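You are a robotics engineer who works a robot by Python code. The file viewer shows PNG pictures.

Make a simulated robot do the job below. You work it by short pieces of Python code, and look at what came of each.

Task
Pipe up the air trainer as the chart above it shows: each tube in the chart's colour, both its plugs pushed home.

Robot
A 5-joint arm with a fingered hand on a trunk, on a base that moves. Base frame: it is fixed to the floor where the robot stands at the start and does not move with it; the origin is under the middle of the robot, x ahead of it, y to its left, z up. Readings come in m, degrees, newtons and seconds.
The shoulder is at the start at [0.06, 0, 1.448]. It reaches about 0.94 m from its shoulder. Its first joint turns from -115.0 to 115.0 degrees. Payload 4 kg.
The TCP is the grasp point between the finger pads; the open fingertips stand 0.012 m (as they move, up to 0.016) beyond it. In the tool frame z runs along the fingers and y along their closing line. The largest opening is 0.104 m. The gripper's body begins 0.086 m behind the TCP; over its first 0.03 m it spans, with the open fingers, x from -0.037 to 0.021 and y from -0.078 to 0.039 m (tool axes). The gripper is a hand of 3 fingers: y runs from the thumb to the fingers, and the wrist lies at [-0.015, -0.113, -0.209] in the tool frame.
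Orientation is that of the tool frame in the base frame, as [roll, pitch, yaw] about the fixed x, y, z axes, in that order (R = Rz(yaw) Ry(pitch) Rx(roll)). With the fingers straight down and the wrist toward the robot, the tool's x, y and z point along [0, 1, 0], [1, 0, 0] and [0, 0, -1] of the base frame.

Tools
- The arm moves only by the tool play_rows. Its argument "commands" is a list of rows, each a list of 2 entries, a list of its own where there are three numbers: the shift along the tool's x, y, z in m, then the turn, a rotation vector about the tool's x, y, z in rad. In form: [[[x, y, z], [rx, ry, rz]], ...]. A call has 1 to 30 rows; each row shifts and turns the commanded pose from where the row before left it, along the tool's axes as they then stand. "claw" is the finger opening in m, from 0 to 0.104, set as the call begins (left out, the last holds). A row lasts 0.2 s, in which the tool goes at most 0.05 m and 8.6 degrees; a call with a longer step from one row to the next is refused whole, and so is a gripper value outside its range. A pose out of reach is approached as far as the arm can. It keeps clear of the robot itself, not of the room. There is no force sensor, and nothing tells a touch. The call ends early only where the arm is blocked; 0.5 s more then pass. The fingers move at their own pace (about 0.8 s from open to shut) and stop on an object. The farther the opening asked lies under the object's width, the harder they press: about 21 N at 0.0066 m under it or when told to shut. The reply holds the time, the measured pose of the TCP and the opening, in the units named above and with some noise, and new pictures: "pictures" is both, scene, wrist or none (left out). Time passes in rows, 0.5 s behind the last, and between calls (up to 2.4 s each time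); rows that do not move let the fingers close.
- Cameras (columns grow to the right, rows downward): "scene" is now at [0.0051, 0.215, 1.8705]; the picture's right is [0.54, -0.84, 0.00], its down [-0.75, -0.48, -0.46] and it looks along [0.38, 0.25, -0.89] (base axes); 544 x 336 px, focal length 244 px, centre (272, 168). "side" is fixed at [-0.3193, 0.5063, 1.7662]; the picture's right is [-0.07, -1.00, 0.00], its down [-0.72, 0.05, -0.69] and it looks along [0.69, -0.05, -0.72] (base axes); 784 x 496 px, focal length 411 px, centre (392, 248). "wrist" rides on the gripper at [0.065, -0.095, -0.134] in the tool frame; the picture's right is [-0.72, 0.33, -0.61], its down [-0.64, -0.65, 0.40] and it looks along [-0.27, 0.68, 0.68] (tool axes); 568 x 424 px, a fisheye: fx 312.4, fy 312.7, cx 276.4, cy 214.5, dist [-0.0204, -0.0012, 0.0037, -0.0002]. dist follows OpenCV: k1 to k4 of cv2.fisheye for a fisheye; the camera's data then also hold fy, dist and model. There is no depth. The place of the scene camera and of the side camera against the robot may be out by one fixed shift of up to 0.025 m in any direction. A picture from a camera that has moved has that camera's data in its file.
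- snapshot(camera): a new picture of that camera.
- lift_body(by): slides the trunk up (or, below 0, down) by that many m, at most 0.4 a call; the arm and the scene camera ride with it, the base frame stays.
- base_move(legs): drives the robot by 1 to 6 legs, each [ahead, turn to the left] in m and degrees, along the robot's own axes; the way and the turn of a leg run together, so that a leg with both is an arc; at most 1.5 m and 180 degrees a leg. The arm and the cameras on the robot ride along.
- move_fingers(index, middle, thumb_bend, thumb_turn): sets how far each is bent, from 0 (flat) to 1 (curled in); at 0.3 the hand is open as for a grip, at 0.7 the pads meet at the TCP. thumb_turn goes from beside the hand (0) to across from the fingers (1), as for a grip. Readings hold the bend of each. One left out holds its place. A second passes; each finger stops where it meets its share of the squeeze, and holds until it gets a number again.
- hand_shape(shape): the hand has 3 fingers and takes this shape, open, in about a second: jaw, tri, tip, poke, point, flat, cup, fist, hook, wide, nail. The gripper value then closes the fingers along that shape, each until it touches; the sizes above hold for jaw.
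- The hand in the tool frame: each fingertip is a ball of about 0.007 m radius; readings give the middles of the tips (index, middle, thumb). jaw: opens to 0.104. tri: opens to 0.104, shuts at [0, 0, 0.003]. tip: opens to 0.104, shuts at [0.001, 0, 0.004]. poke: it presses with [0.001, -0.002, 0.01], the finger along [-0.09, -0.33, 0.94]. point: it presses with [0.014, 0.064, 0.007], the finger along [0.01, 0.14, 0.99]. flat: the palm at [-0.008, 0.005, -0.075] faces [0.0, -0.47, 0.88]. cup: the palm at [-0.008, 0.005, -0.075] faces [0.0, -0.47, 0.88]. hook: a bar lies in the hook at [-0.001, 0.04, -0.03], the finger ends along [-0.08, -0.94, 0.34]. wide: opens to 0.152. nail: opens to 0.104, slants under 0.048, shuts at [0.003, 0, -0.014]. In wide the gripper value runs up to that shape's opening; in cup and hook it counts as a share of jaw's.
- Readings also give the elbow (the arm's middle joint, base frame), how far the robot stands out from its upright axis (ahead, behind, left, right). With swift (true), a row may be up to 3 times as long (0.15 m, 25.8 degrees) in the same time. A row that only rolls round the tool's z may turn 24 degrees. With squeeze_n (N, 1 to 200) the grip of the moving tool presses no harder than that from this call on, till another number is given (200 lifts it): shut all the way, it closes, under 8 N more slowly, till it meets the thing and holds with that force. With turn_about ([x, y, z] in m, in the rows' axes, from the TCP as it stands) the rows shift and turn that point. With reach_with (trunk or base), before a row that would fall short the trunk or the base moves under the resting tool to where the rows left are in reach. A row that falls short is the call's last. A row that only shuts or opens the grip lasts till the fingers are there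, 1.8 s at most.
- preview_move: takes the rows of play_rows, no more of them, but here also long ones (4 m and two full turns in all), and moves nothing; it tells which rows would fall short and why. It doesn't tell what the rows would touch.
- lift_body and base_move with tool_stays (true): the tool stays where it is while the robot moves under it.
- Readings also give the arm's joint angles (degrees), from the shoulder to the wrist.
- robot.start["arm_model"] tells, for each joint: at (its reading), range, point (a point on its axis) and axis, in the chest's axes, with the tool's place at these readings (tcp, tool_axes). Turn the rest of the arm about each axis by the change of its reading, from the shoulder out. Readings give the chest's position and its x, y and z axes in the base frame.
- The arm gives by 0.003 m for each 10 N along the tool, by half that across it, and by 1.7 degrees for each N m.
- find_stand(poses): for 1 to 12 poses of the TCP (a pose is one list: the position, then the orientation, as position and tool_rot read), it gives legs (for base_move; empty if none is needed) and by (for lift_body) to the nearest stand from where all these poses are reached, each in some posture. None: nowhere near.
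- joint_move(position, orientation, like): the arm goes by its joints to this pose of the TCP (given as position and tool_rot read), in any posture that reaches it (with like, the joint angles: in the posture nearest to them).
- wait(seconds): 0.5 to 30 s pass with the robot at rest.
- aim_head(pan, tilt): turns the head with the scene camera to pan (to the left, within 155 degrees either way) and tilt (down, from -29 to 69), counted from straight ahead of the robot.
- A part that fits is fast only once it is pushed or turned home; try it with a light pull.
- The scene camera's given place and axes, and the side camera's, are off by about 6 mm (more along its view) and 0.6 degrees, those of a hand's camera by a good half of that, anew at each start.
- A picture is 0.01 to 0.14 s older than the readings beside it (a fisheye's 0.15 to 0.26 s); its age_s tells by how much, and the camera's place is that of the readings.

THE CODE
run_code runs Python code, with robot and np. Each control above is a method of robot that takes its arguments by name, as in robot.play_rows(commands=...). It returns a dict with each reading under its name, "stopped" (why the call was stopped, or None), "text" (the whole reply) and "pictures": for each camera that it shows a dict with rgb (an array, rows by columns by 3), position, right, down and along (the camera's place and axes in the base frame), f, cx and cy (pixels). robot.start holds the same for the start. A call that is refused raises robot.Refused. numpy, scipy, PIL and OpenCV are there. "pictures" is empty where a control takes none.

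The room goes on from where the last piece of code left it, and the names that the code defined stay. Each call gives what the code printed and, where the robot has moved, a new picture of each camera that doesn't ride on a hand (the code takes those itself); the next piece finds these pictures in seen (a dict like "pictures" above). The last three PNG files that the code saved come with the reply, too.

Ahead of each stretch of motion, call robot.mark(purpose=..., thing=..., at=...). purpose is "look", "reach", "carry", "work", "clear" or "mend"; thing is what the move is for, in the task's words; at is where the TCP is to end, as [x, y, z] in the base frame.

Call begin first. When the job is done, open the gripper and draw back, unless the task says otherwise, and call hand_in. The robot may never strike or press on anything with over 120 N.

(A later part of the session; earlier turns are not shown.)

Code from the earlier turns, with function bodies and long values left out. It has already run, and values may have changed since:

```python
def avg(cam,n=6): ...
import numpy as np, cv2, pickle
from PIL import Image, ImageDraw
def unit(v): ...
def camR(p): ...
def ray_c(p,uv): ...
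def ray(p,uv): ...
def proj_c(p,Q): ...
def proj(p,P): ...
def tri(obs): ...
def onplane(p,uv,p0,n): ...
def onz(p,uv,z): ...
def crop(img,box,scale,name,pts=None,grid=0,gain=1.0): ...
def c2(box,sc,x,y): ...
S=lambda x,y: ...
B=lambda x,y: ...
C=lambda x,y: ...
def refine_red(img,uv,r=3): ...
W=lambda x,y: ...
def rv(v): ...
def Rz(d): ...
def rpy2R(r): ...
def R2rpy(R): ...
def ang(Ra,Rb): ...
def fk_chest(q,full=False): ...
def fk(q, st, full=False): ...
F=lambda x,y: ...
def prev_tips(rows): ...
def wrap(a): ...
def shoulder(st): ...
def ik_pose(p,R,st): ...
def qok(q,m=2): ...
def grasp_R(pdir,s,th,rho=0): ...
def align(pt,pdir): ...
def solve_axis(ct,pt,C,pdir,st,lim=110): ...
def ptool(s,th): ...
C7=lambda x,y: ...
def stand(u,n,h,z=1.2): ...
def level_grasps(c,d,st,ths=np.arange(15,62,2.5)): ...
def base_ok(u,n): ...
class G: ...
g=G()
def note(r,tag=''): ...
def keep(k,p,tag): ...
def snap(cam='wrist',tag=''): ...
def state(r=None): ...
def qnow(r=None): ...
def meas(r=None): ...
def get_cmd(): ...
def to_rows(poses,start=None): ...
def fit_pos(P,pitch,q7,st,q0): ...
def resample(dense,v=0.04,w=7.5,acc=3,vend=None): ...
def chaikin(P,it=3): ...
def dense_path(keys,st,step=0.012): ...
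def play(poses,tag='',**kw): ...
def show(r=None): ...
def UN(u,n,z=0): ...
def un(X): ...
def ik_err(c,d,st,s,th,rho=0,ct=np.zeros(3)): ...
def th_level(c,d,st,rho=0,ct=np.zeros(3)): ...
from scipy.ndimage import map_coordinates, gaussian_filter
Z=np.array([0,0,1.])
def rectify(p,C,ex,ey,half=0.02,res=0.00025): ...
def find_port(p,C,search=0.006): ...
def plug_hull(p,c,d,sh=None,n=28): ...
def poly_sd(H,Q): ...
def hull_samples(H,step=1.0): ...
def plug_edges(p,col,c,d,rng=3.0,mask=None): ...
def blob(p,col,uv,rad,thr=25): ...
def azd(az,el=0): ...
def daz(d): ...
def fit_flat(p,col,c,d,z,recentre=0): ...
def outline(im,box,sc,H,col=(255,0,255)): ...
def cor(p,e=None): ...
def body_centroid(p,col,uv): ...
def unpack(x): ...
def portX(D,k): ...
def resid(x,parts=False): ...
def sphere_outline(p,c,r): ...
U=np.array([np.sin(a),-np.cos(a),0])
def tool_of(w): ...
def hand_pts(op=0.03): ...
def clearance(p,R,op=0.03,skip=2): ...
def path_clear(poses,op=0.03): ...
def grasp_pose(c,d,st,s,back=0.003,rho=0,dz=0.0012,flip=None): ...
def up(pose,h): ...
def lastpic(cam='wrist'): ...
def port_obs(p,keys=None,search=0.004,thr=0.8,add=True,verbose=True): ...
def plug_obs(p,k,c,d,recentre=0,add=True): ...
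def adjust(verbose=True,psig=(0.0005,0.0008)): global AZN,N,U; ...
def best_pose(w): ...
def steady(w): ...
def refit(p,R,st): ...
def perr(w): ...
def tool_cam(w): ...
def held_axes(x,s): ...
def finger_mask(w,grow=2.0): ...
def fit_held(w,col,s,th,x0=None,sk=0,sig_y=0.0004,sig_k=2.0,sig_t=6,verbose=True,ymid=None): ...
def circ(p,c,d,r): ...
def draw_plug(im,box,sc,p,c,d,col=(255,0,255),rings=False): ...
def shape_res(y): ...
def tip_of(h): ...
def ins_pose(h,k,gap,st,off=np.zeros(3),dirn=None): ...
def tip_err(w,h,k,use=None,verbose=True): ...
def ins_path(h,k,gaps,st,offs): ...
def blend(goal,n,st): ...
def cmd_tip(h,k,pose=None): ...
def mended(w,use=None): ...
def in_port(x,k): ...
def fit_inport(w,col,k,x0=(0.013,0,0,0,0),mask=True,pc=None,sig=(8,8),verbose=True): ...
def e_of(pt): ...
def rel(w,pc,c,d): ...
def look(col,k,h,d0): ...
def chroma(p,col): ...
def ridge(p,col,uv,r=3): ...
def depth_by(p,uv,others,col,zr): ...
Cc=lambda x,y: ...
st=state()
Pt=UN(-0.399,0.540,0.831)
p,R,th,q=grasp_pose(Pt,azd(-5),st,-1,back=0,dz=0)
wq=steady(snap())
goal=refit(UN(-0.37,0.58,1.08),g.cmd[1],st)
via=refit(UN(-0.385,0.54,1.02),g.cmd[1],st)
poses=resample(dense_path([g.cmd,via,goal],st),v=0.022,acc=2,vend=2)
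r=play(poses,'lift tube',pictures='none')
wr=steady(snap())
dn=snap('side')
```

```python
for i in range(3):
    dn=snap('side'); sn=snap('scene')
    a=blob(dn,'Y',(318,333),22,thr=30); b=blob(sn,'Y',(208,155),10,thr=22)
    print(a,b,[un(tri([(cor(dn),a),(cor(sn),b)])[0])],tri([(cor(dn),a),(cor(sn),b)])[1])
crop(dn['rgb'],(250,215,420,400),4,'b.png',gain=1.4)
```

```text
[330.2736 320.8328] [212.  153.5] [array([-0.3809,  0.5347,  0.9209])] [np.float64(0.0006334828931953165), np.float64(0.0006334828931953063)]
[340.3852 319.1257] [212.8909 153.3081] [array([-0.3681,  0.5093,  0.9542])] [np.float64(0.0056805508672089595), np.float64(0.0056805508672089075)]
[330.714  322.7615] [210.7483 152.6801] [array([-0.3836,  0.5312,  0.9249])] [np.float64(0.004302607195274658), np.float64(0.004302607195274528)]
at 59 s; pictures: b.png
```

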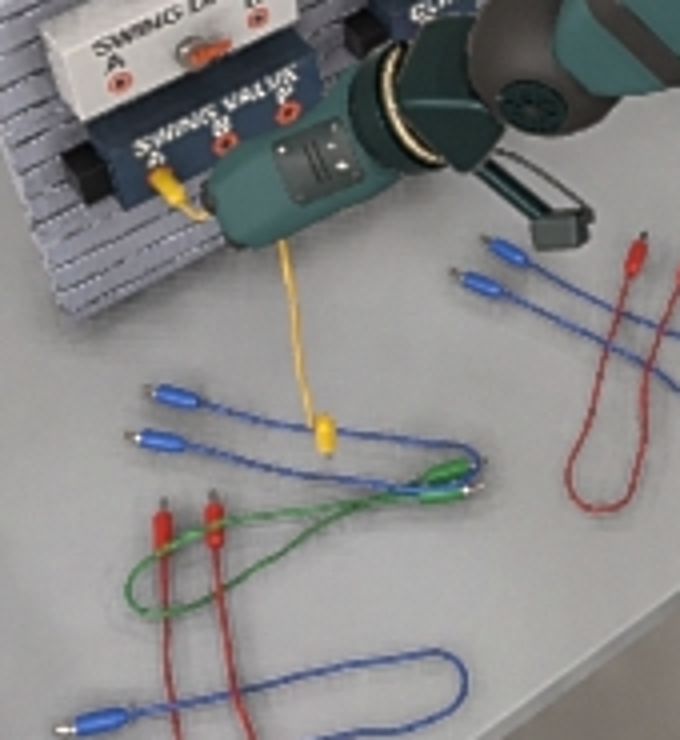

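```python
R=g.cmd[1]
def at(u,n,z,R=None): return refit(UN(u,n,z),g.cmd[1] if R is None else R,st)
q=ik_pose(*g.cmd,st)[0]
def atq(u,n,z,q): return fk(fit_pos(UN(u,n,z),q[1]+q[2]+q[3],q[4],st,q),st)
robot.mark(purpose='carry',thing='free end of the yellow tube, onto the table',at=[float(v) for v in UN(-0.335,0.53,0.86)])
A=resample(dense_path([g.cmd,atq(-0.28,0.668,1.075,q),atq(-0.275,0.675,1.022,q)],st),v=0.018,acc=4,vend=3)
Bp=resample(dense_path([A[-1],atq(-0.29,0.635,1.0,q),atq(-0.325,0.55,0.915,q),atq(-0.335,0.53,0.86,q)],st),v=0.025,acc=2,vend=3)
print(len(A),len(Bp),path_clear(A+Bp))
r=play(A+Bp,'lay tube',pictures='none'); show()
wr=steady(snap()); crop(wr['rgb'],(0,0,568,424),1.8,'a.png',gain=1.1)
```

```text
12 11 min clearance table 0.084 panel 0.075
t 64.0 tcp unz [-0.3348  0.5316  0.8614] err mm (u,n,z) [0.2 1.6 1.4] rot err [ 0.02  0.11 -0.2 ] w 0.0 q [-73.4  56.2 108.1 -38.  -59.7] chest [-0.0005  0.0006  0.      1.1995]
at 64 s; pictures: scene, side, a.png
```

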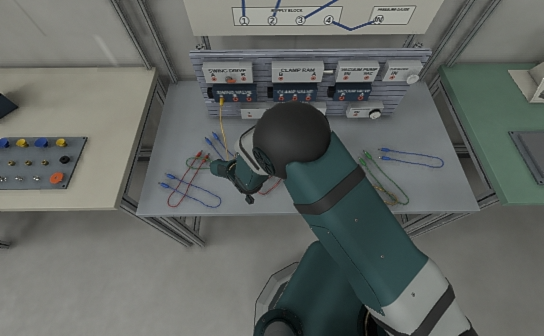

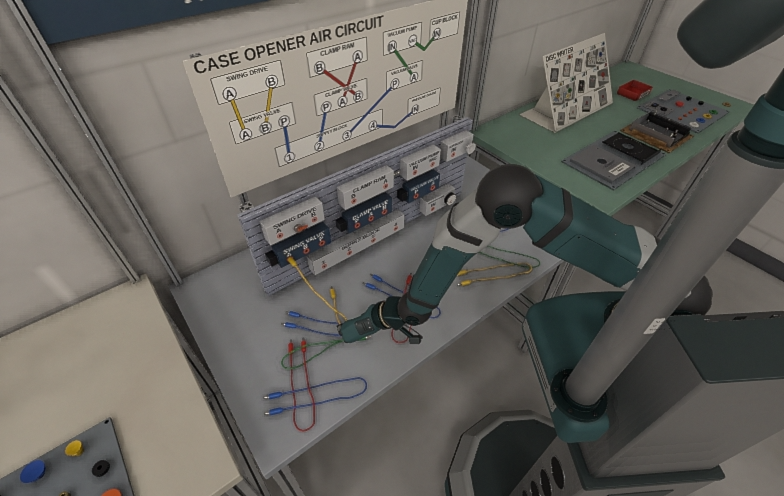

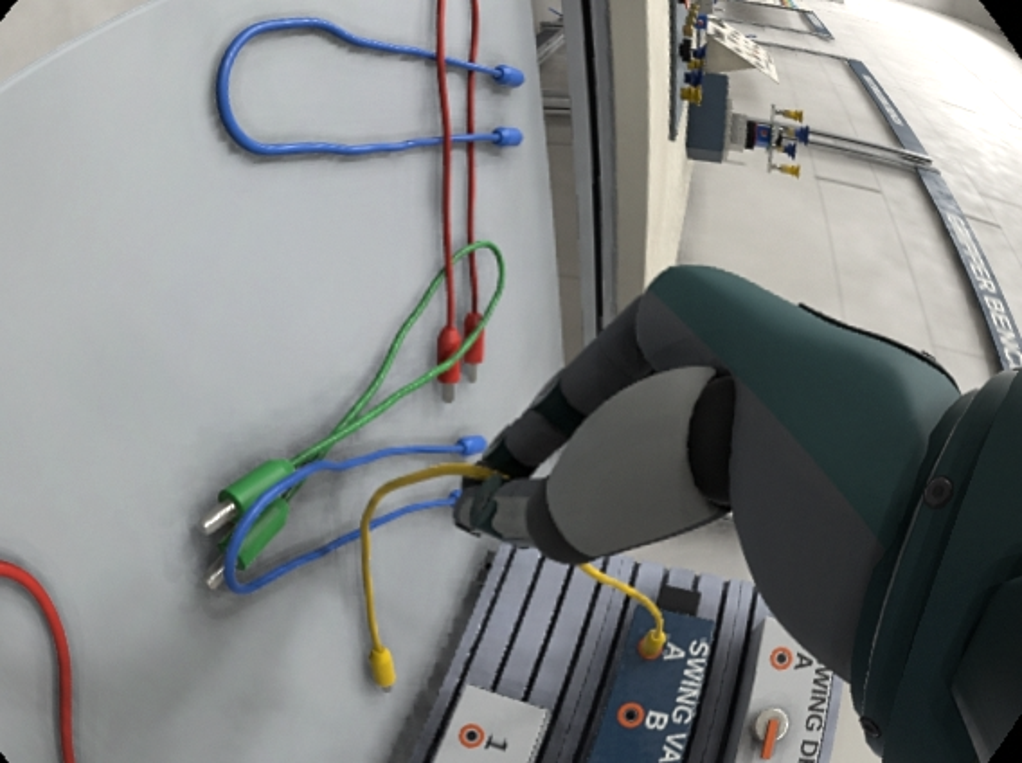

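```python
pc=cor(wr); c0=onz(pc,(381/1.8,665/1.8),g.zp); r_=fit_flat(pc,'Y',c0,azd(-20),g.zp); print(un(r_[0]),daz(r_[1]),r_[3])
dn=snap('side'); r2=fit_flat(cor(dn),'Y',r_[0],r_[1],g.zp); print(un(r2[0]),daz(r2[1]),r2[3])
c,d=r_[:2]; print(th_level(c,d,st))
p,R,th,q=grasp_pose(c,d,st,-1,dz=0.0013); print(clearance(p,R,0.024))
```

```text
[-0.2878  0.6991  0.7868] -23.613429888267113 0.24329285440641849
[-0.2879  0.6996  0.7868] -21.44105672937436 0.24458104368054182
[(-1, 37.11121821368701, array([-61.4993,  77.0028,  69.8794, -17.3206, -51.5047]))]
(np.float64(0.017), 3, np.float64(0.048), 7)
at 64 s; pictures: none, as the robot has not moved
```

```python
robot.mark(purpose='reach',thing='yellow tube, second plug',at=[float(v) for v in p])
k0=refit(g.cmd[0]-0.025*g.cmd[1][:,2]+0.01*Z,g.cmd[1],st); k1=atq(-0.29,0.60,0.90,q)
poses=[g.cmd]*2+resample(dense_path([g.cmd,k0,k1,up((p,R),0.035)],st),v=0.03,acc=3,vend=5); print(len(poses),path_clear(poses))
r=play(poses,'over Y1b',claw=0.026,pictures='none'); show()
w=steady(snap()); r_=plug_obs(w,'Y1c',c,d); port_obs(w)
im=crop(w['rgb'],(0,0,568,424),1.8,None); draw_plug(im,(0,0),1.8,cor(w),r_[0],r_[1]); im.save('a.png')
```

```text
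13 min clearance table 0.052 panel 0.048
t 68.0 tcp unz [-0.291   0.6959  0.8256] err mm (u,n,z) [-1.3  1.1 -0.7] rot err [-0.1   0.08 -0.04] w 0.0264 q [-61.8  70.7  75.  -15.7 -51. ] chest [-0.0005  0.0005  0.      1.1995]
  pic 52 Y1c [-0.2938  0.6887  0.7868] az 19.5 n 43 rms 0.56
at 68 s; pictures: scene, side, a.png
```

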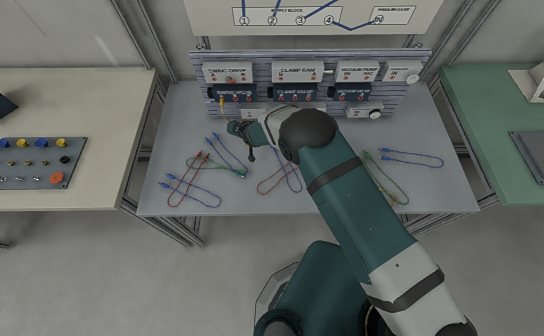

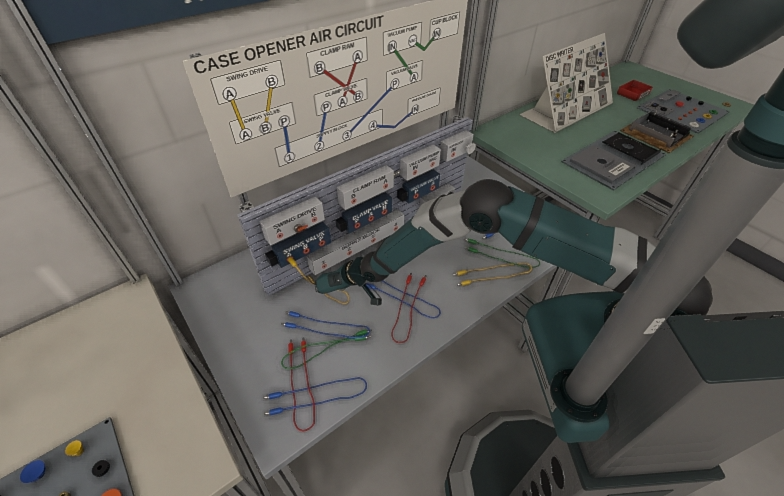

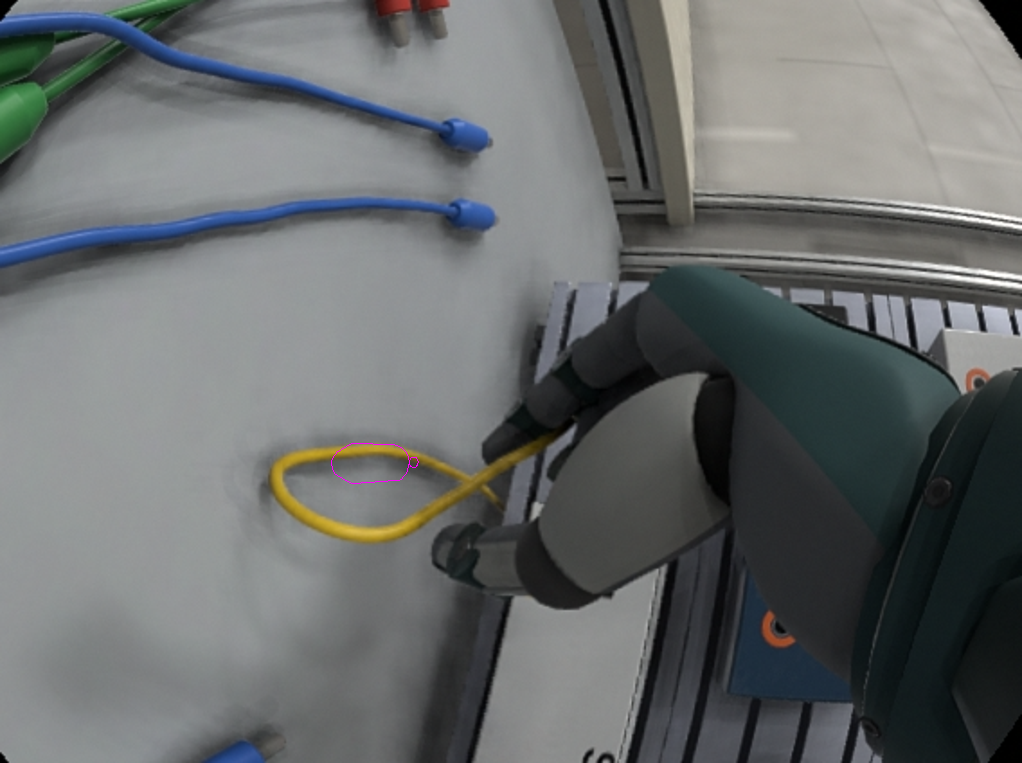

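```python
dn=snap('side'); sn=snap('scene')
crop(dn['rgb'],(270,240,390,330),9,'a.png',gain=1.5); crop(w['rgb'],(230,190,370,340),6,'b.png',gain=1.8); crop(sn['rgb'],(200,90,280,160),11,'c.png',gain=1.4)
print(g.last['fingertips'],g.last['bend'])
```

```text
[[0.0, 0.0201, 0.0041], [-0.0084, -0.0028, -0.0468], [0.0006, -0.0206, 0.0027]] [0.59, 0.93, 0.6, 1.0]
at 68 s; pictures: a.png, b.png, c.png
```

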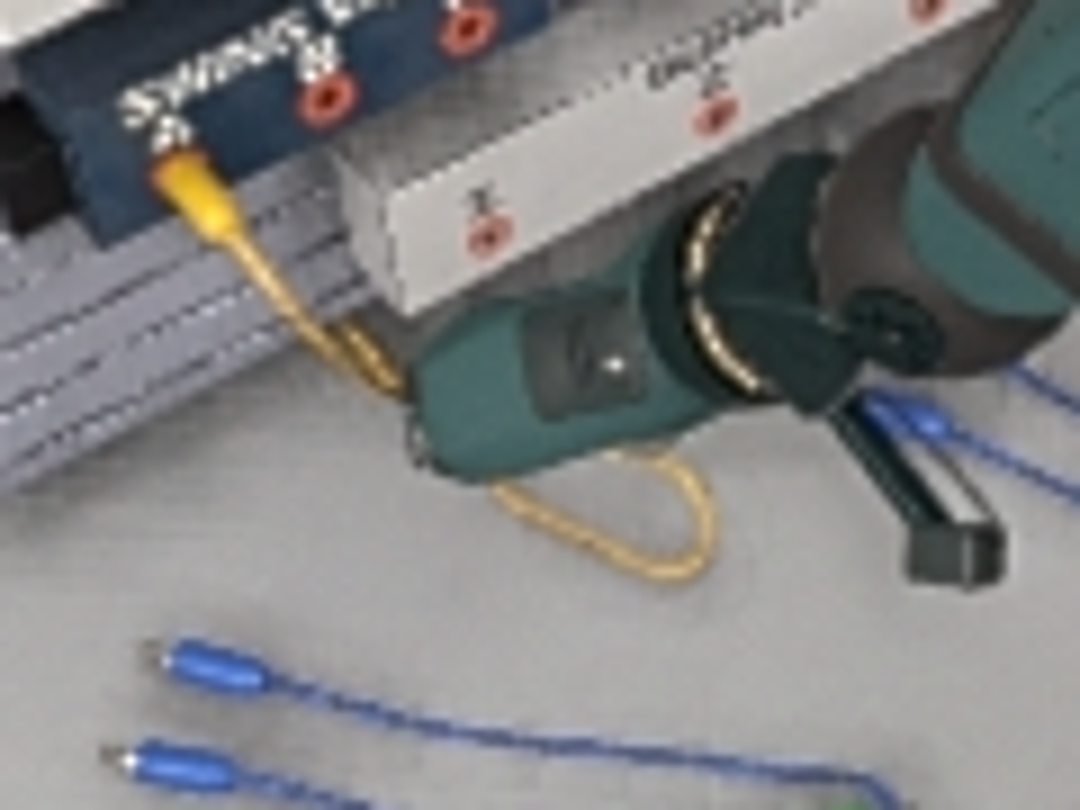

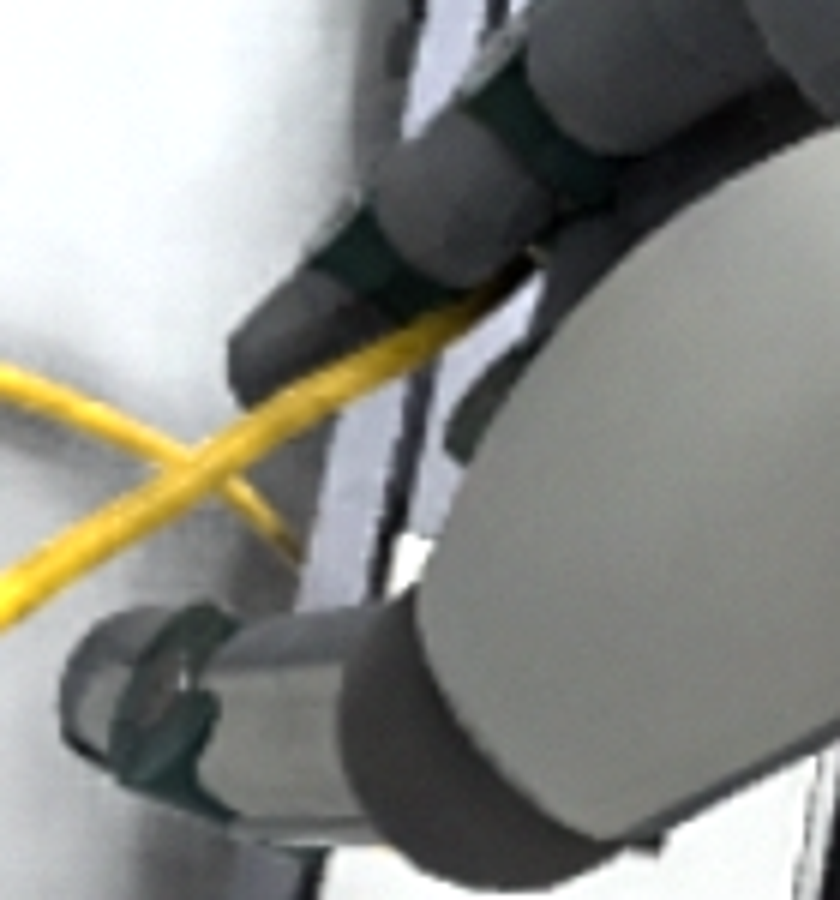

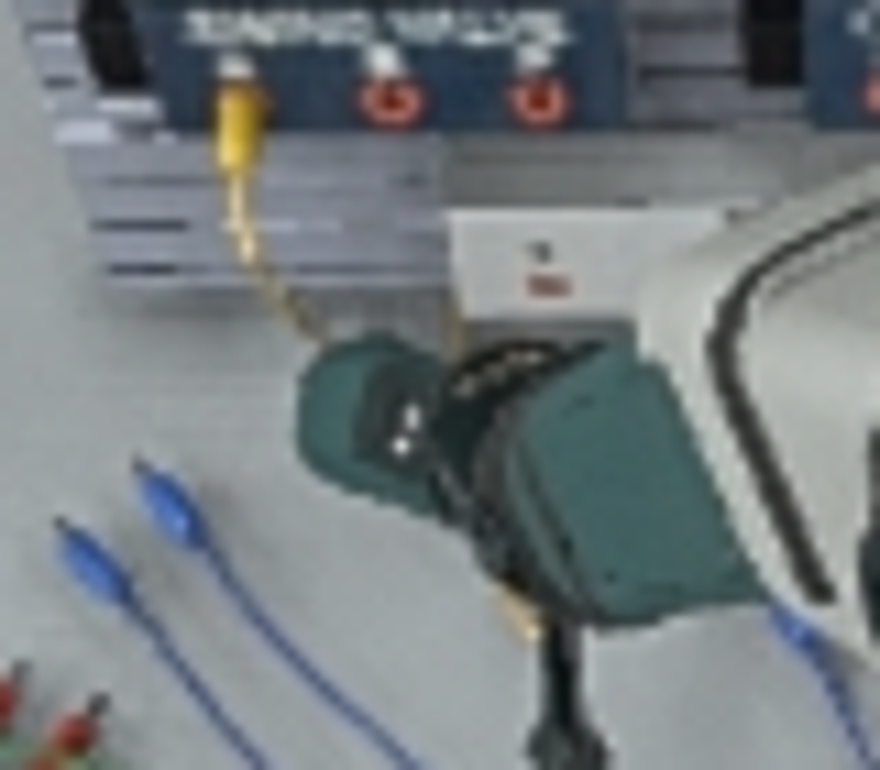

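```python
pc=cor(w)
for xy in [(497,500),(470,476),(420,457),(370,450),(320,452),(285,462),(275,483),(292,510),(330,532),(375,537),(415,523),(455,493)]:
    uv=ridge(w,'Y',(xy[0]/1.8-.5,xy[1]/1.8-.5),3); dd=ray(pc,uv); X0=onz(pc,uv,g.zp-0.0045); dm=np.linalg.norm(X0-pc['position']); ds=np.arange(0.13,min(dm+0.004,0.3),0.0005); X=pc['position']+np.outer(ds,dd)
    q_=proj(cor(dn),X); v=map_coordinates(chroma(dn,'Y'),[q_[:,1],q_[:,0]],order=1); pk=[i for i in range(1,len(v)-1) if v[i]>18 and v[i]>=v[i-1] and v[i]>v[i+1]]
    print(xy,'on table',un(X0),'side',[np.round(un(X[i]),3) for i in pk])
```

```text
(497, 500) on table [-0.314   0.8094  0.7823] side []
(470, 476) on table [-0.3138  0.776   0.7823] side [array([-0.314,  0.775,  0.783])]
(420, 457) on table [-0.3076  0.7244  0.7823] side []
(370, 450) on table [-0.2987  0.6899  0.7823] side []
(320, 452) on table [-0.288   0.6647  0.7823] side []
(285, 462) on table [-0.2806  0.6515  0.7823] side [array([-0.279,  0.644,  0.79 ])]
(275, 483) on table [-0.2741  0.6507  0.7823] side [array([-0.274,  0.647,  0.786])]
(292, 510) on table [-0.2693  0.6609  0.7823] side []
(330, 532) on table [-0.2676  0.6812  0.7823] side [array([-0.265,  0.647,  0.809])]
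(375, 537) on table [-0.2712  0.7079  0.7823] side [array([-0.267,  0.654,  0.818])]
(415, 523) on table [-0.2823  0.7334  0.7823] side [array([-0.271,  0.647,  0.831]), array([-0.272,  0.649,  0.83 ])]
(455, 493) on table [-0.3028  0.7641  0.7823] side []
at 68 s; pictures: none, as the robot has not moved
```

```python
q=ik_pose(*g.cmd,st)[0]
robot.mark(purpose='mend',thing='yellow tube, draw its plug out from under the panel',at=[float(v) for v in UN(-0.385,0.55,0.855)])
r=play([g.cmd],'ring',claw=0.0,squeeze_n=3,pictures='none')
poses=resample(dense_path([g.cmd,atq(-0.32,0.64,0.845,q),atq(-0.365,0.58,0.855,q)],st),v=0.016,acc=3,vend=2); print(len(poses),path_clear(poses))
r=play(poses,'draw back',pictures='none'); show()
w=steady(snap()); crop(w['rgb'],(0,0,568,424),1.8,'a.png',gain=1.1)
dn=snap('side'); crop(dn['rgb'],(260,235,400,370),6,'b.png',gain=1.4)
```

```text
11 min clearance table 0.053 panel 0.052
t 72.2 tcp unz [-0.3644  0.5815  0.8549] err mm (u,n,z) [ 0.6  1.5 -0.1] rot err [-0.16 -0.06 -0.05] w 0.0001 q [-72.2  60.6  93.  -23.8 -51.3] chest [-0.0006  0.0005  0.      1.1995]
at 72 s; pictures: scene, side, a.png, b.png
```

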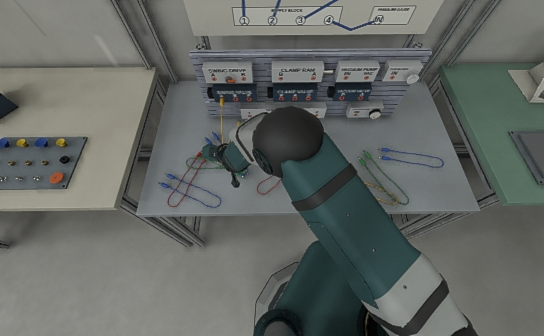

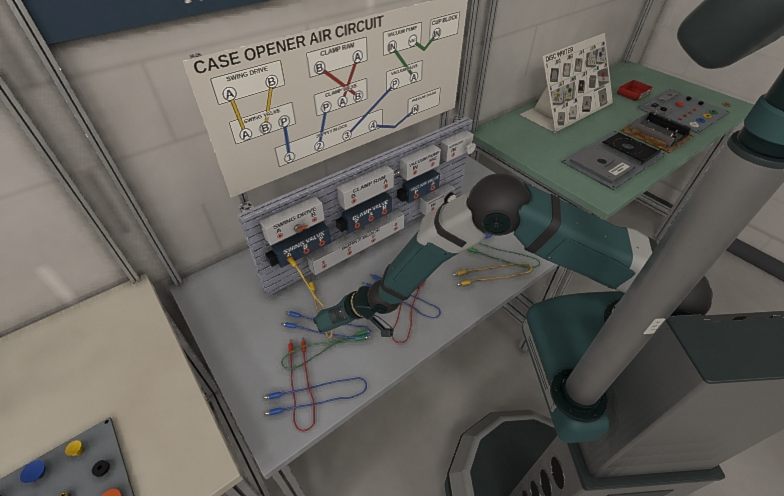

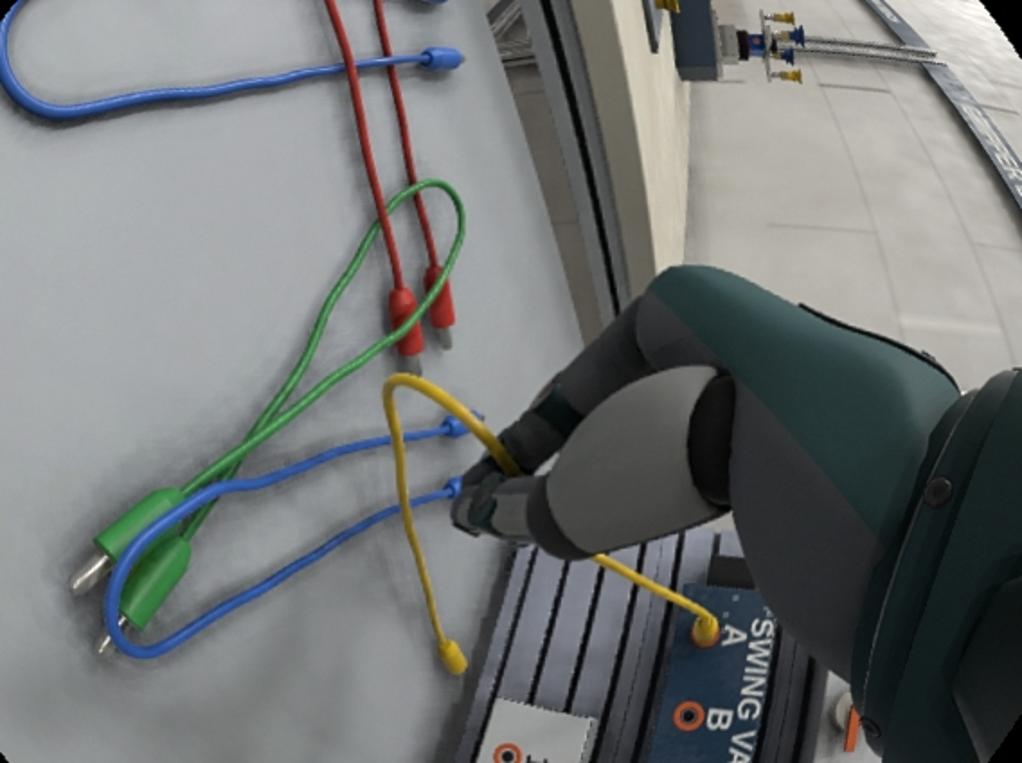

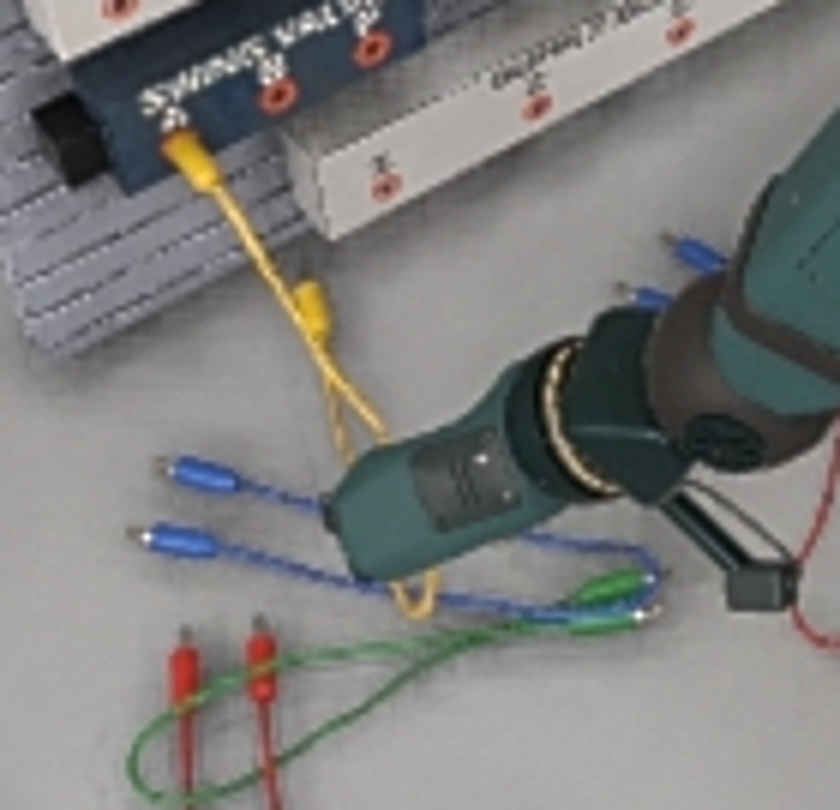

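```python
poses=resample(dense_path([g.cmd,atq(-0.415,0.55,0.85,q)],st),v=0.016,acc=2,vend=2); print(len(poses),path_clear(poses))
r=play(poses,'draw back',pictures='none'); show()
w=steady(snap()); crop(w['rgb'],(0,0,568,424),1.6,'a.png',gain=1.1)
dn=snap('side'); crop(dn['rgb'],(260,235,400,370),5,'b.png',gain=1.4)
```

```text
5 min clearance table 0.076 panel 0.173
t 73.5 tcp unz [-0.4156  0.5519  0.8518] err mm (u,n,z) [-0.6  1.9  1.8] rot err [-0.2   0.02  0.12] w 0.0001 q [-77.1  62.   90.5 -22.5 -51.1] chest [-0.0003  0.0005 -0.0115  1.1995]
at 74 s; pictures: scene, side, a.png, b.png
```

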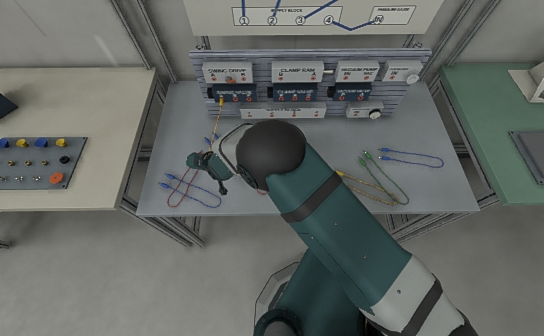

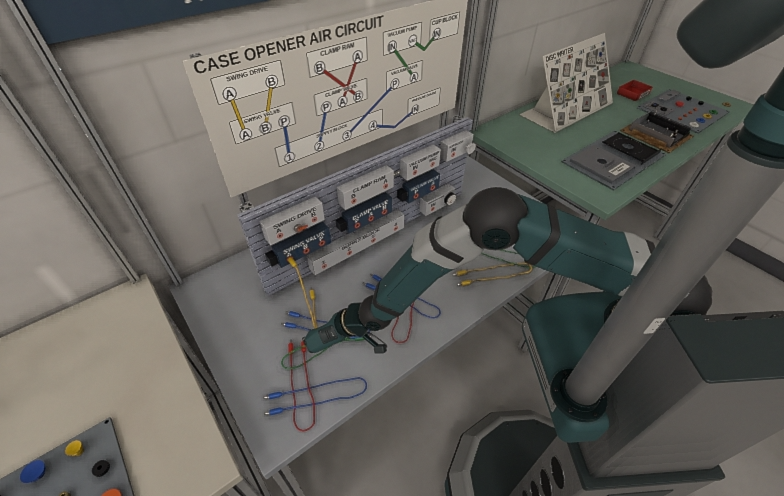

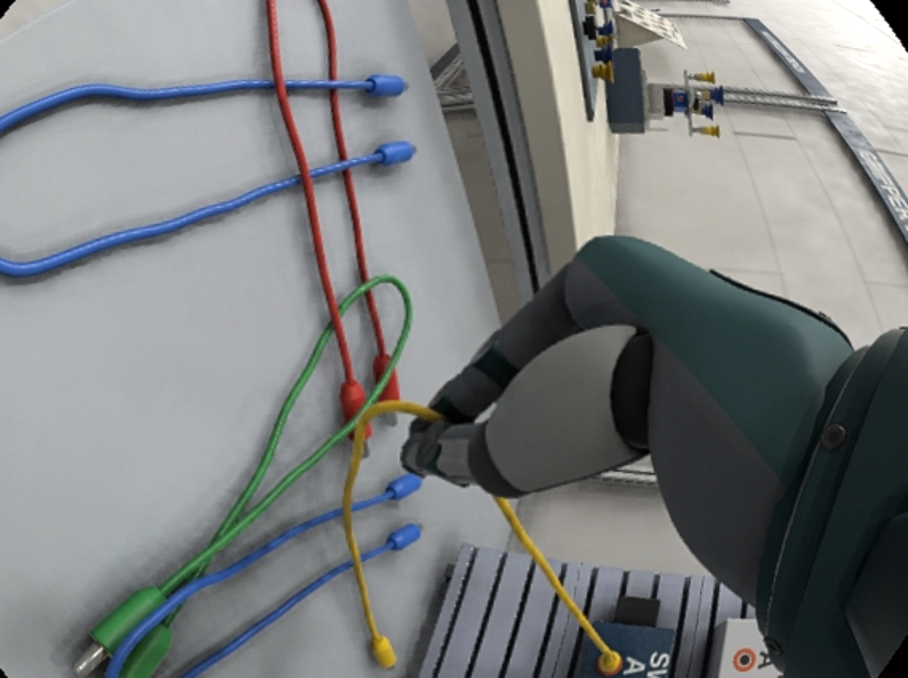

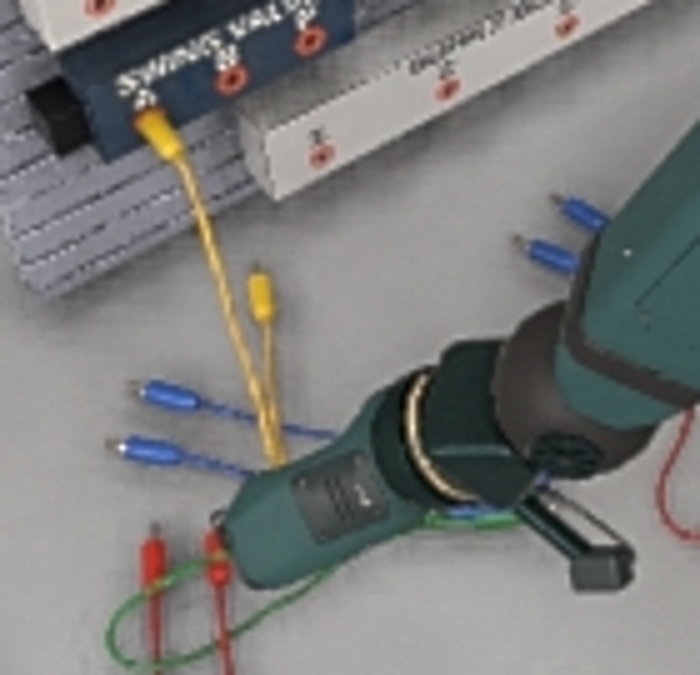

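```python
Rc=g.cmd[1]; k0=refit(g.cmd[0]-0.03*Rc[:,2],Rc,st); k1=refit(g.cmd[0]-0.06*Rc[:,2]+0.025*Z+0.02*U,Rc,st)
robot.mark(purpose='clear',thing='yellow tube',at=[float(v) for v in k1[0]])
poses=[g.cmd]*2+resample(dense_path([g.cmd,k0,k1],st),v=0.02,acc=2,vend=2); print(len(poses))
r=play(poses,'off tube',claw=0.035,pictures='none'); show()
w=steady(snap()); pc=cor(w); dn=snap('side'); sn=snap('scene')
r_=plug_obs(w,'Y1d',UN(-0.33,0.715,g.zp),azd(-25),recentre=20,add=False)
im=crop(w['rgb'],(0,0,568,424),1.6,None); draw_plug(im,(0,0),1.6,pc,r_[0],r_[1]); im.save('a.png')
crop(dn['rgb'],(260,235,400,370),5,'b.png',gain=1.4)
```

```text
8
t 76.4 tcp unz [-0.4004  0.5141  0.9231] err mm (u,n,z) [-0.3 -0.4 -0. ] rot err [-0.26 -0.05  0.22] w 0.0332 q [-78.5  48.3 103.9 -22.1 -50.2] chest [-0.0005  0.0005  0.      1.1995]
  pic 59 Y1d [-0.3234  0.7635  0.7868] az -29.0 n 49 rms 0.25
at 76 s; pictures: scene, side, a.png, b.png
```

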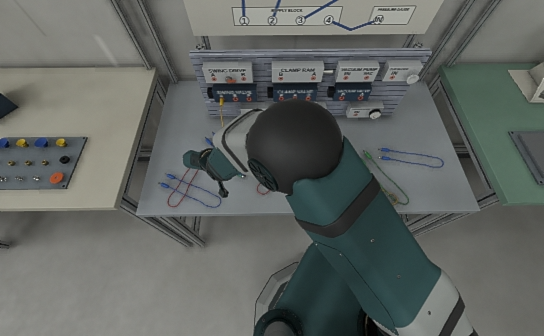

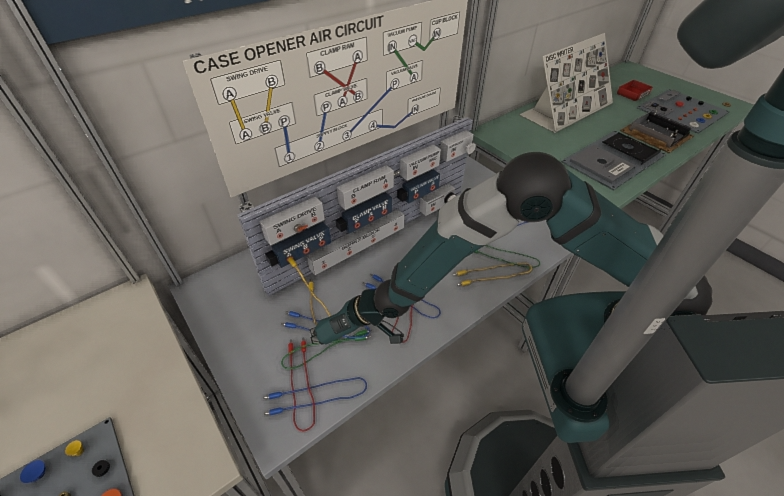

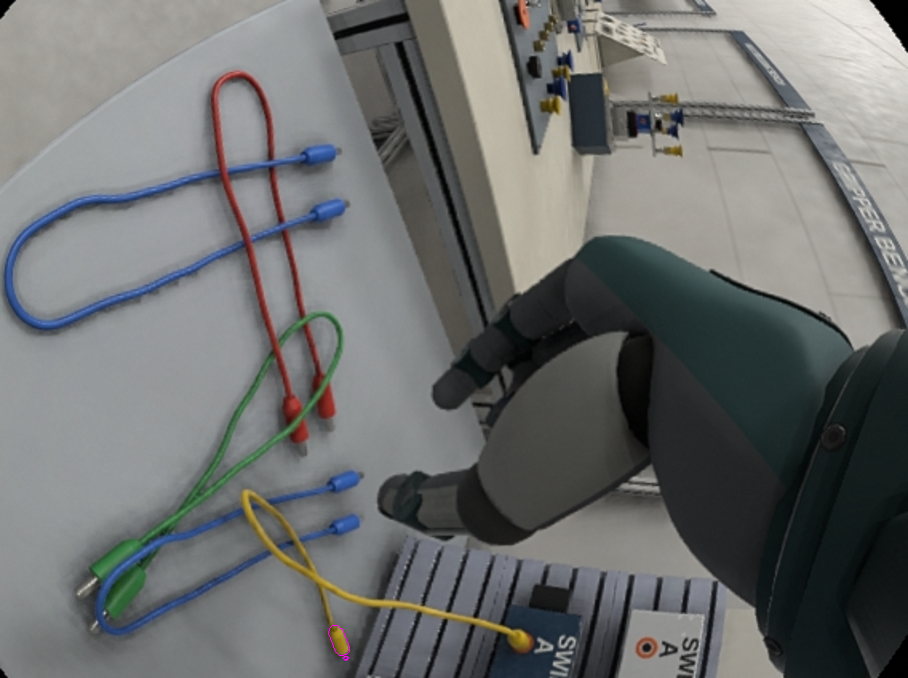

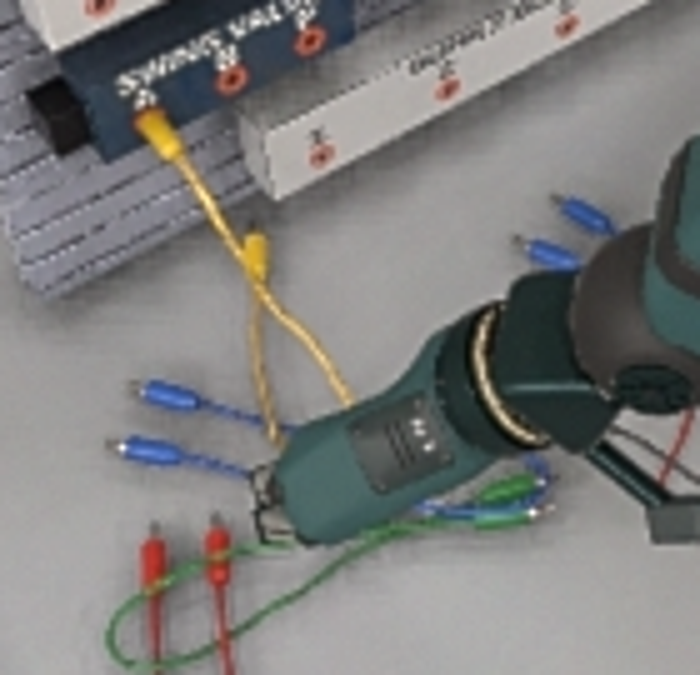

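```python
for xy in [(480,624),(440,612),(400,605),(360,601),(335,590),(315,577),(290,564),(272,548),(255,525),(246,500),(265,505)]:
    uv=ridge(w,'Y',(xy[0]/1.6-.5,xy[1]/1.6-.5),2); dd=ray(pc,uv); X0=onz(pc,uv,g.zp-0.0045); dm=np.linalg.norm(X0-pc['position']); dm=dm if (X0-pc['position'])@dd>0 else 1; ds=np.arange(0.2,min(dm+0.004,0.36),0.0005); X=pc['position']+np.outer(ds,dd); o_=[]
    for pp_,t_ in ((dn,18),(sn,9)):
        q_=proj(cor(pp_),X); v=map_coordinates(chroma(pp_,'Y'),[q_[:,1],q_[:,0]],order=1); v=gaussian_filter(v,3); o_.append([np.round(un(X[i]),3) for i in range(1,len(v)-1) if v[i]>t_ and v[i]>=v[i-1] and v[i]>v[i+1]])
    print(xy,*o_)
```

```text
(480, 624) [array([-0.361,  0.662,  0.923]), array([-0.365,  0.698,  0.914])] [array([-0.361,  0.664,  0.922]), array([-0.364,  0.687,  0.917])]
(440, 612) [array([-0.361,  0.672,  0.893])] [array([-0.363,  0.681,  0.89 ])]
(400, 605) [array([-0.36 ,  0.672,  0.866])] []
(360, 601) [array([-0.352,  0.64 ,  0.854])] []
(335, 590) [array([-0.351,  0.619,  0.848])] []
(315, 577) [array([-0.352,  0.604,  0.842])] []
(290, 564) [] []
(272, 548) [] []
(255, 525) [] []
(246, 500) [] []
(265, 505) [] []
at 76 s; pictures: none, as the robot has not moved
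```

```python
Pt=UN(-0.352,0.612,0.845)
p,R,th,q=grasp_pose(Pt,azd(-15),st,-1,back=0,dz=0); goal=refit(p+0.013*R[:,2]-0.003*Z,R,st); pre=refit(p-0.015*R[:,2]+0.025*Z,R,st); print(th)
robot.mark(purpose='mend',thing='yellow tube, swing its free plug out sideways',at=[float(v) for v in goal[0]])
poses=resample(dense_path([g.cmd,pre,goal],st),v=0.022,acc=2,vend=3); print(len(poses),path_clear(poses))
r=play(poses,'straddle',pictures='none')
w0=steady(snap())
r=play([g.cmd],'ring',claw=0.0,squeeze_n=3,pictures='none'); show()
w=steady(snap())
Image.fromarray(np.hstack([np.array(crop(x_['rgb'],(120,130,400,424),2.3,None,gain=1.2)) for x_ in (w0,w)])).save('a.png')
```

```text
37.54399988694535
9 min clearance table 0.060 panel 0.130
t 80.7 tcp unz [-0.3487  0.6187  0.8347] err mm (u,n,z) [ 1.7  0.7 -0.1] rot err [-0.4   0.08 -0.1 ] w 0.0 q [-69.2  65.4  86.5 -22.3 -52.4] chest [-0.0005  0.0005  0.      1.1995]
at 81 s; pictures: scene, side, a.png
```

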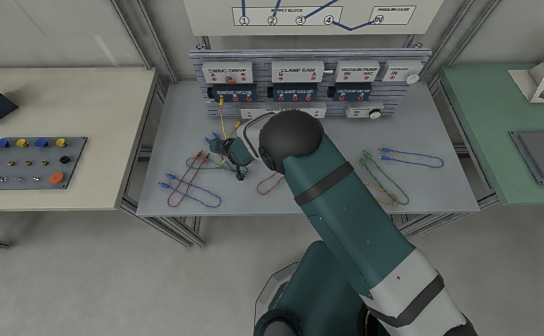

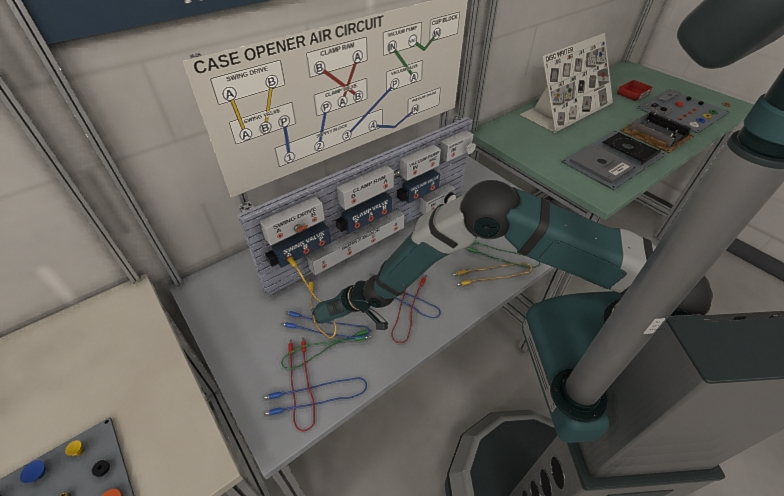

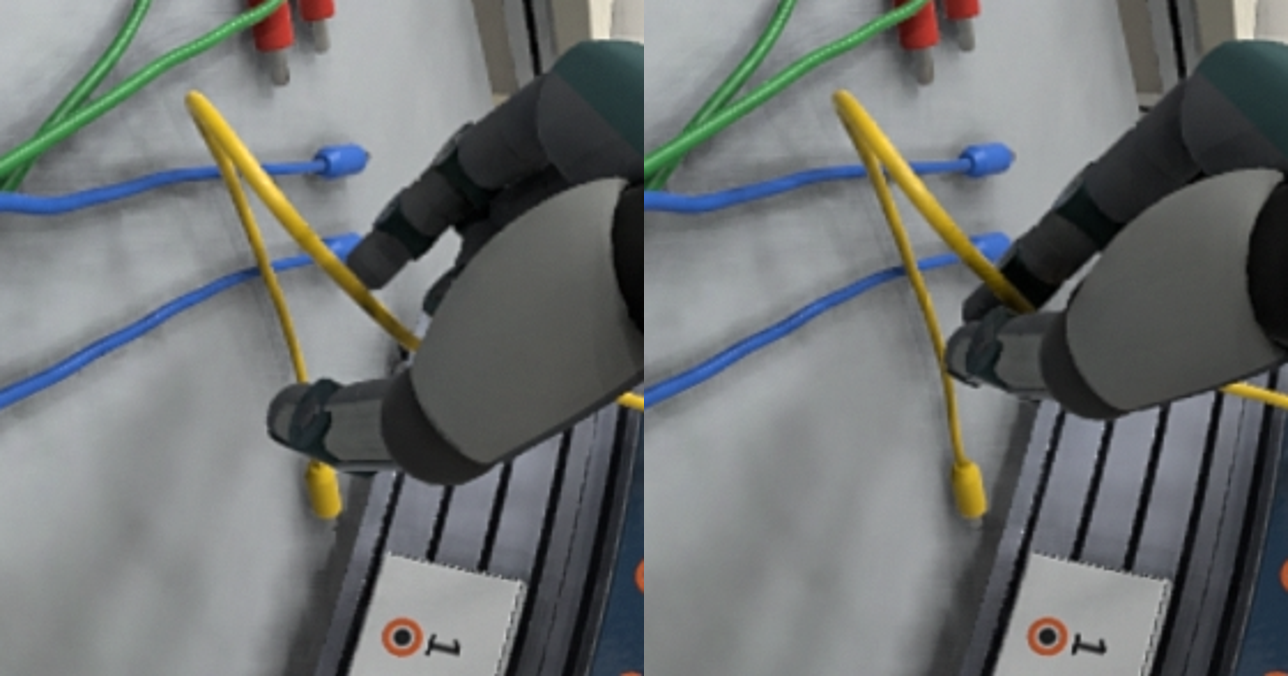

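```python
q=ik_pose(*g.cmd,st)[0]
poses=resample(dense_path([g.cmd,atq(-0.31,0.56,0.86,q),atq(-0.225,0.54,0.86,q)],st),v=0.018,acc=3,vend=2); print(len(poses),path_clear(poses))
r=play(poses,'swing right',pictures='none'); show()
w=steady(snap()); crop(w['rgb'],(0,0,568,424),1.6,'a.png',gain=1.1)
dn=snap('side'); crop(dn['rgb'],(260,235,420,370),5,'b.png',gain=1.4)
```

```text
11 min clearance table 0.062 panel 0.135
t 83.3 tcp unz [-0.2272  0.5416  0.8609] err mm (u,n,z) [-2.2  1.6  0.9] rot err [ 0.22  0.27 -0.03] w 0.0 q [-63.6  52.2 117.1 -40.  -52. ] chest [ 0.0004 -0.0001  0.0057  1.1991]
at 83 s; pictures: scene, side, a.png, b.png
```

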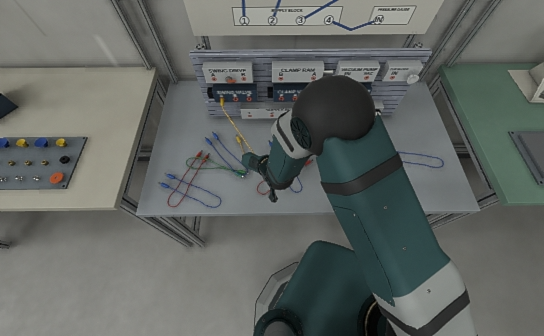

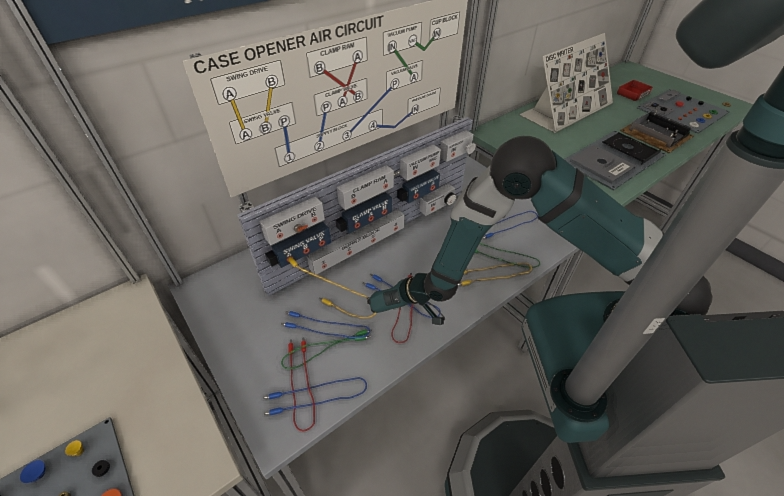

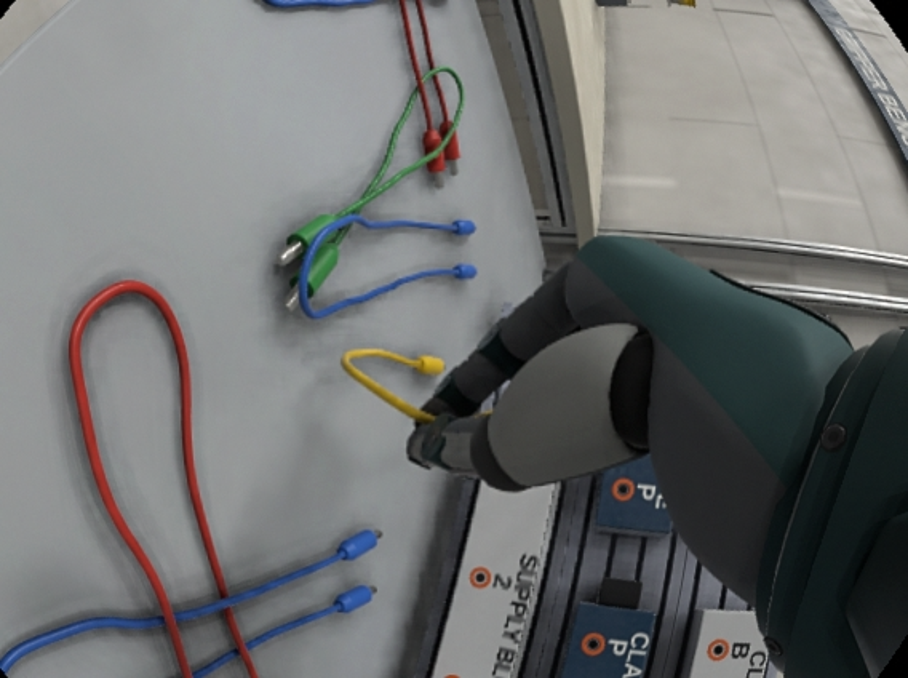

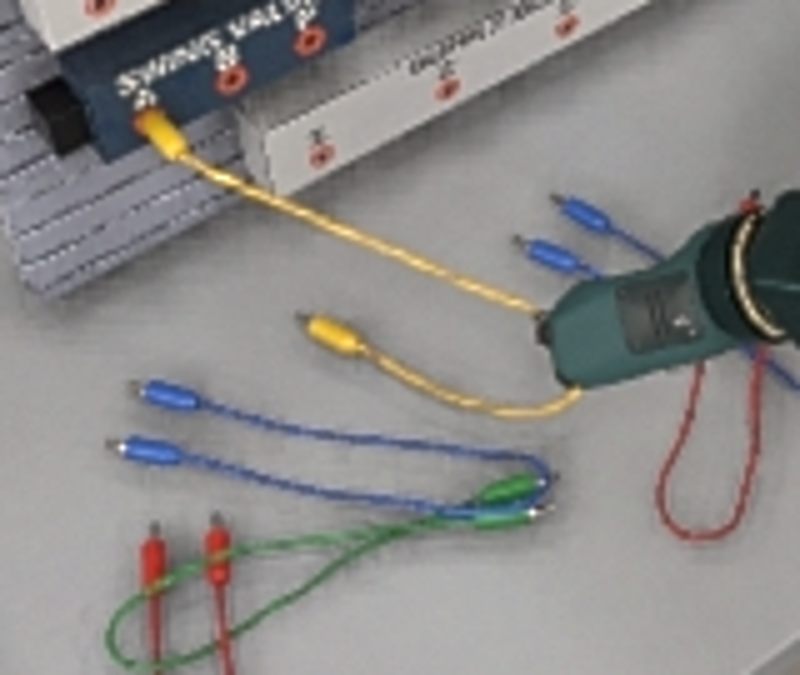

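```python
poses=resample(dense_path([g.cmd,atq(-0.32,0.51,0.875,q),atq(-0.43,0.525,0.865,q),atq(-0.465,0.555,0.835,q)],st),v=0.022,acc=3,vend=3); print(len(poses),path_clear(poses))
r=play(poses,'swing left',pictures='none'); show()
w=steady(snap()); crop(w['rgb'],(0,0,568,424),1.6,'a.png',gain=1.1)
dn=snap('side'); crop(dn['rgb'],(260,235,420,370),5,'b.png',gain=1.4)
```

```text
14 min clearance table 0.061 panel 0.203
t 86.5 tcp unz [-0.464   0.5554  0.8354] err mm (u,n,z) [1.  0.4 0.4] rot err [-0.09  0.08 -0.09] w 0.0 q [-79.8  68.2  79.7 -18.5 -52.2] chest [ 0.0002 -0.0006  0.      1.1991]
at 87 s; pictures: scene, side, a.png, b.png
```

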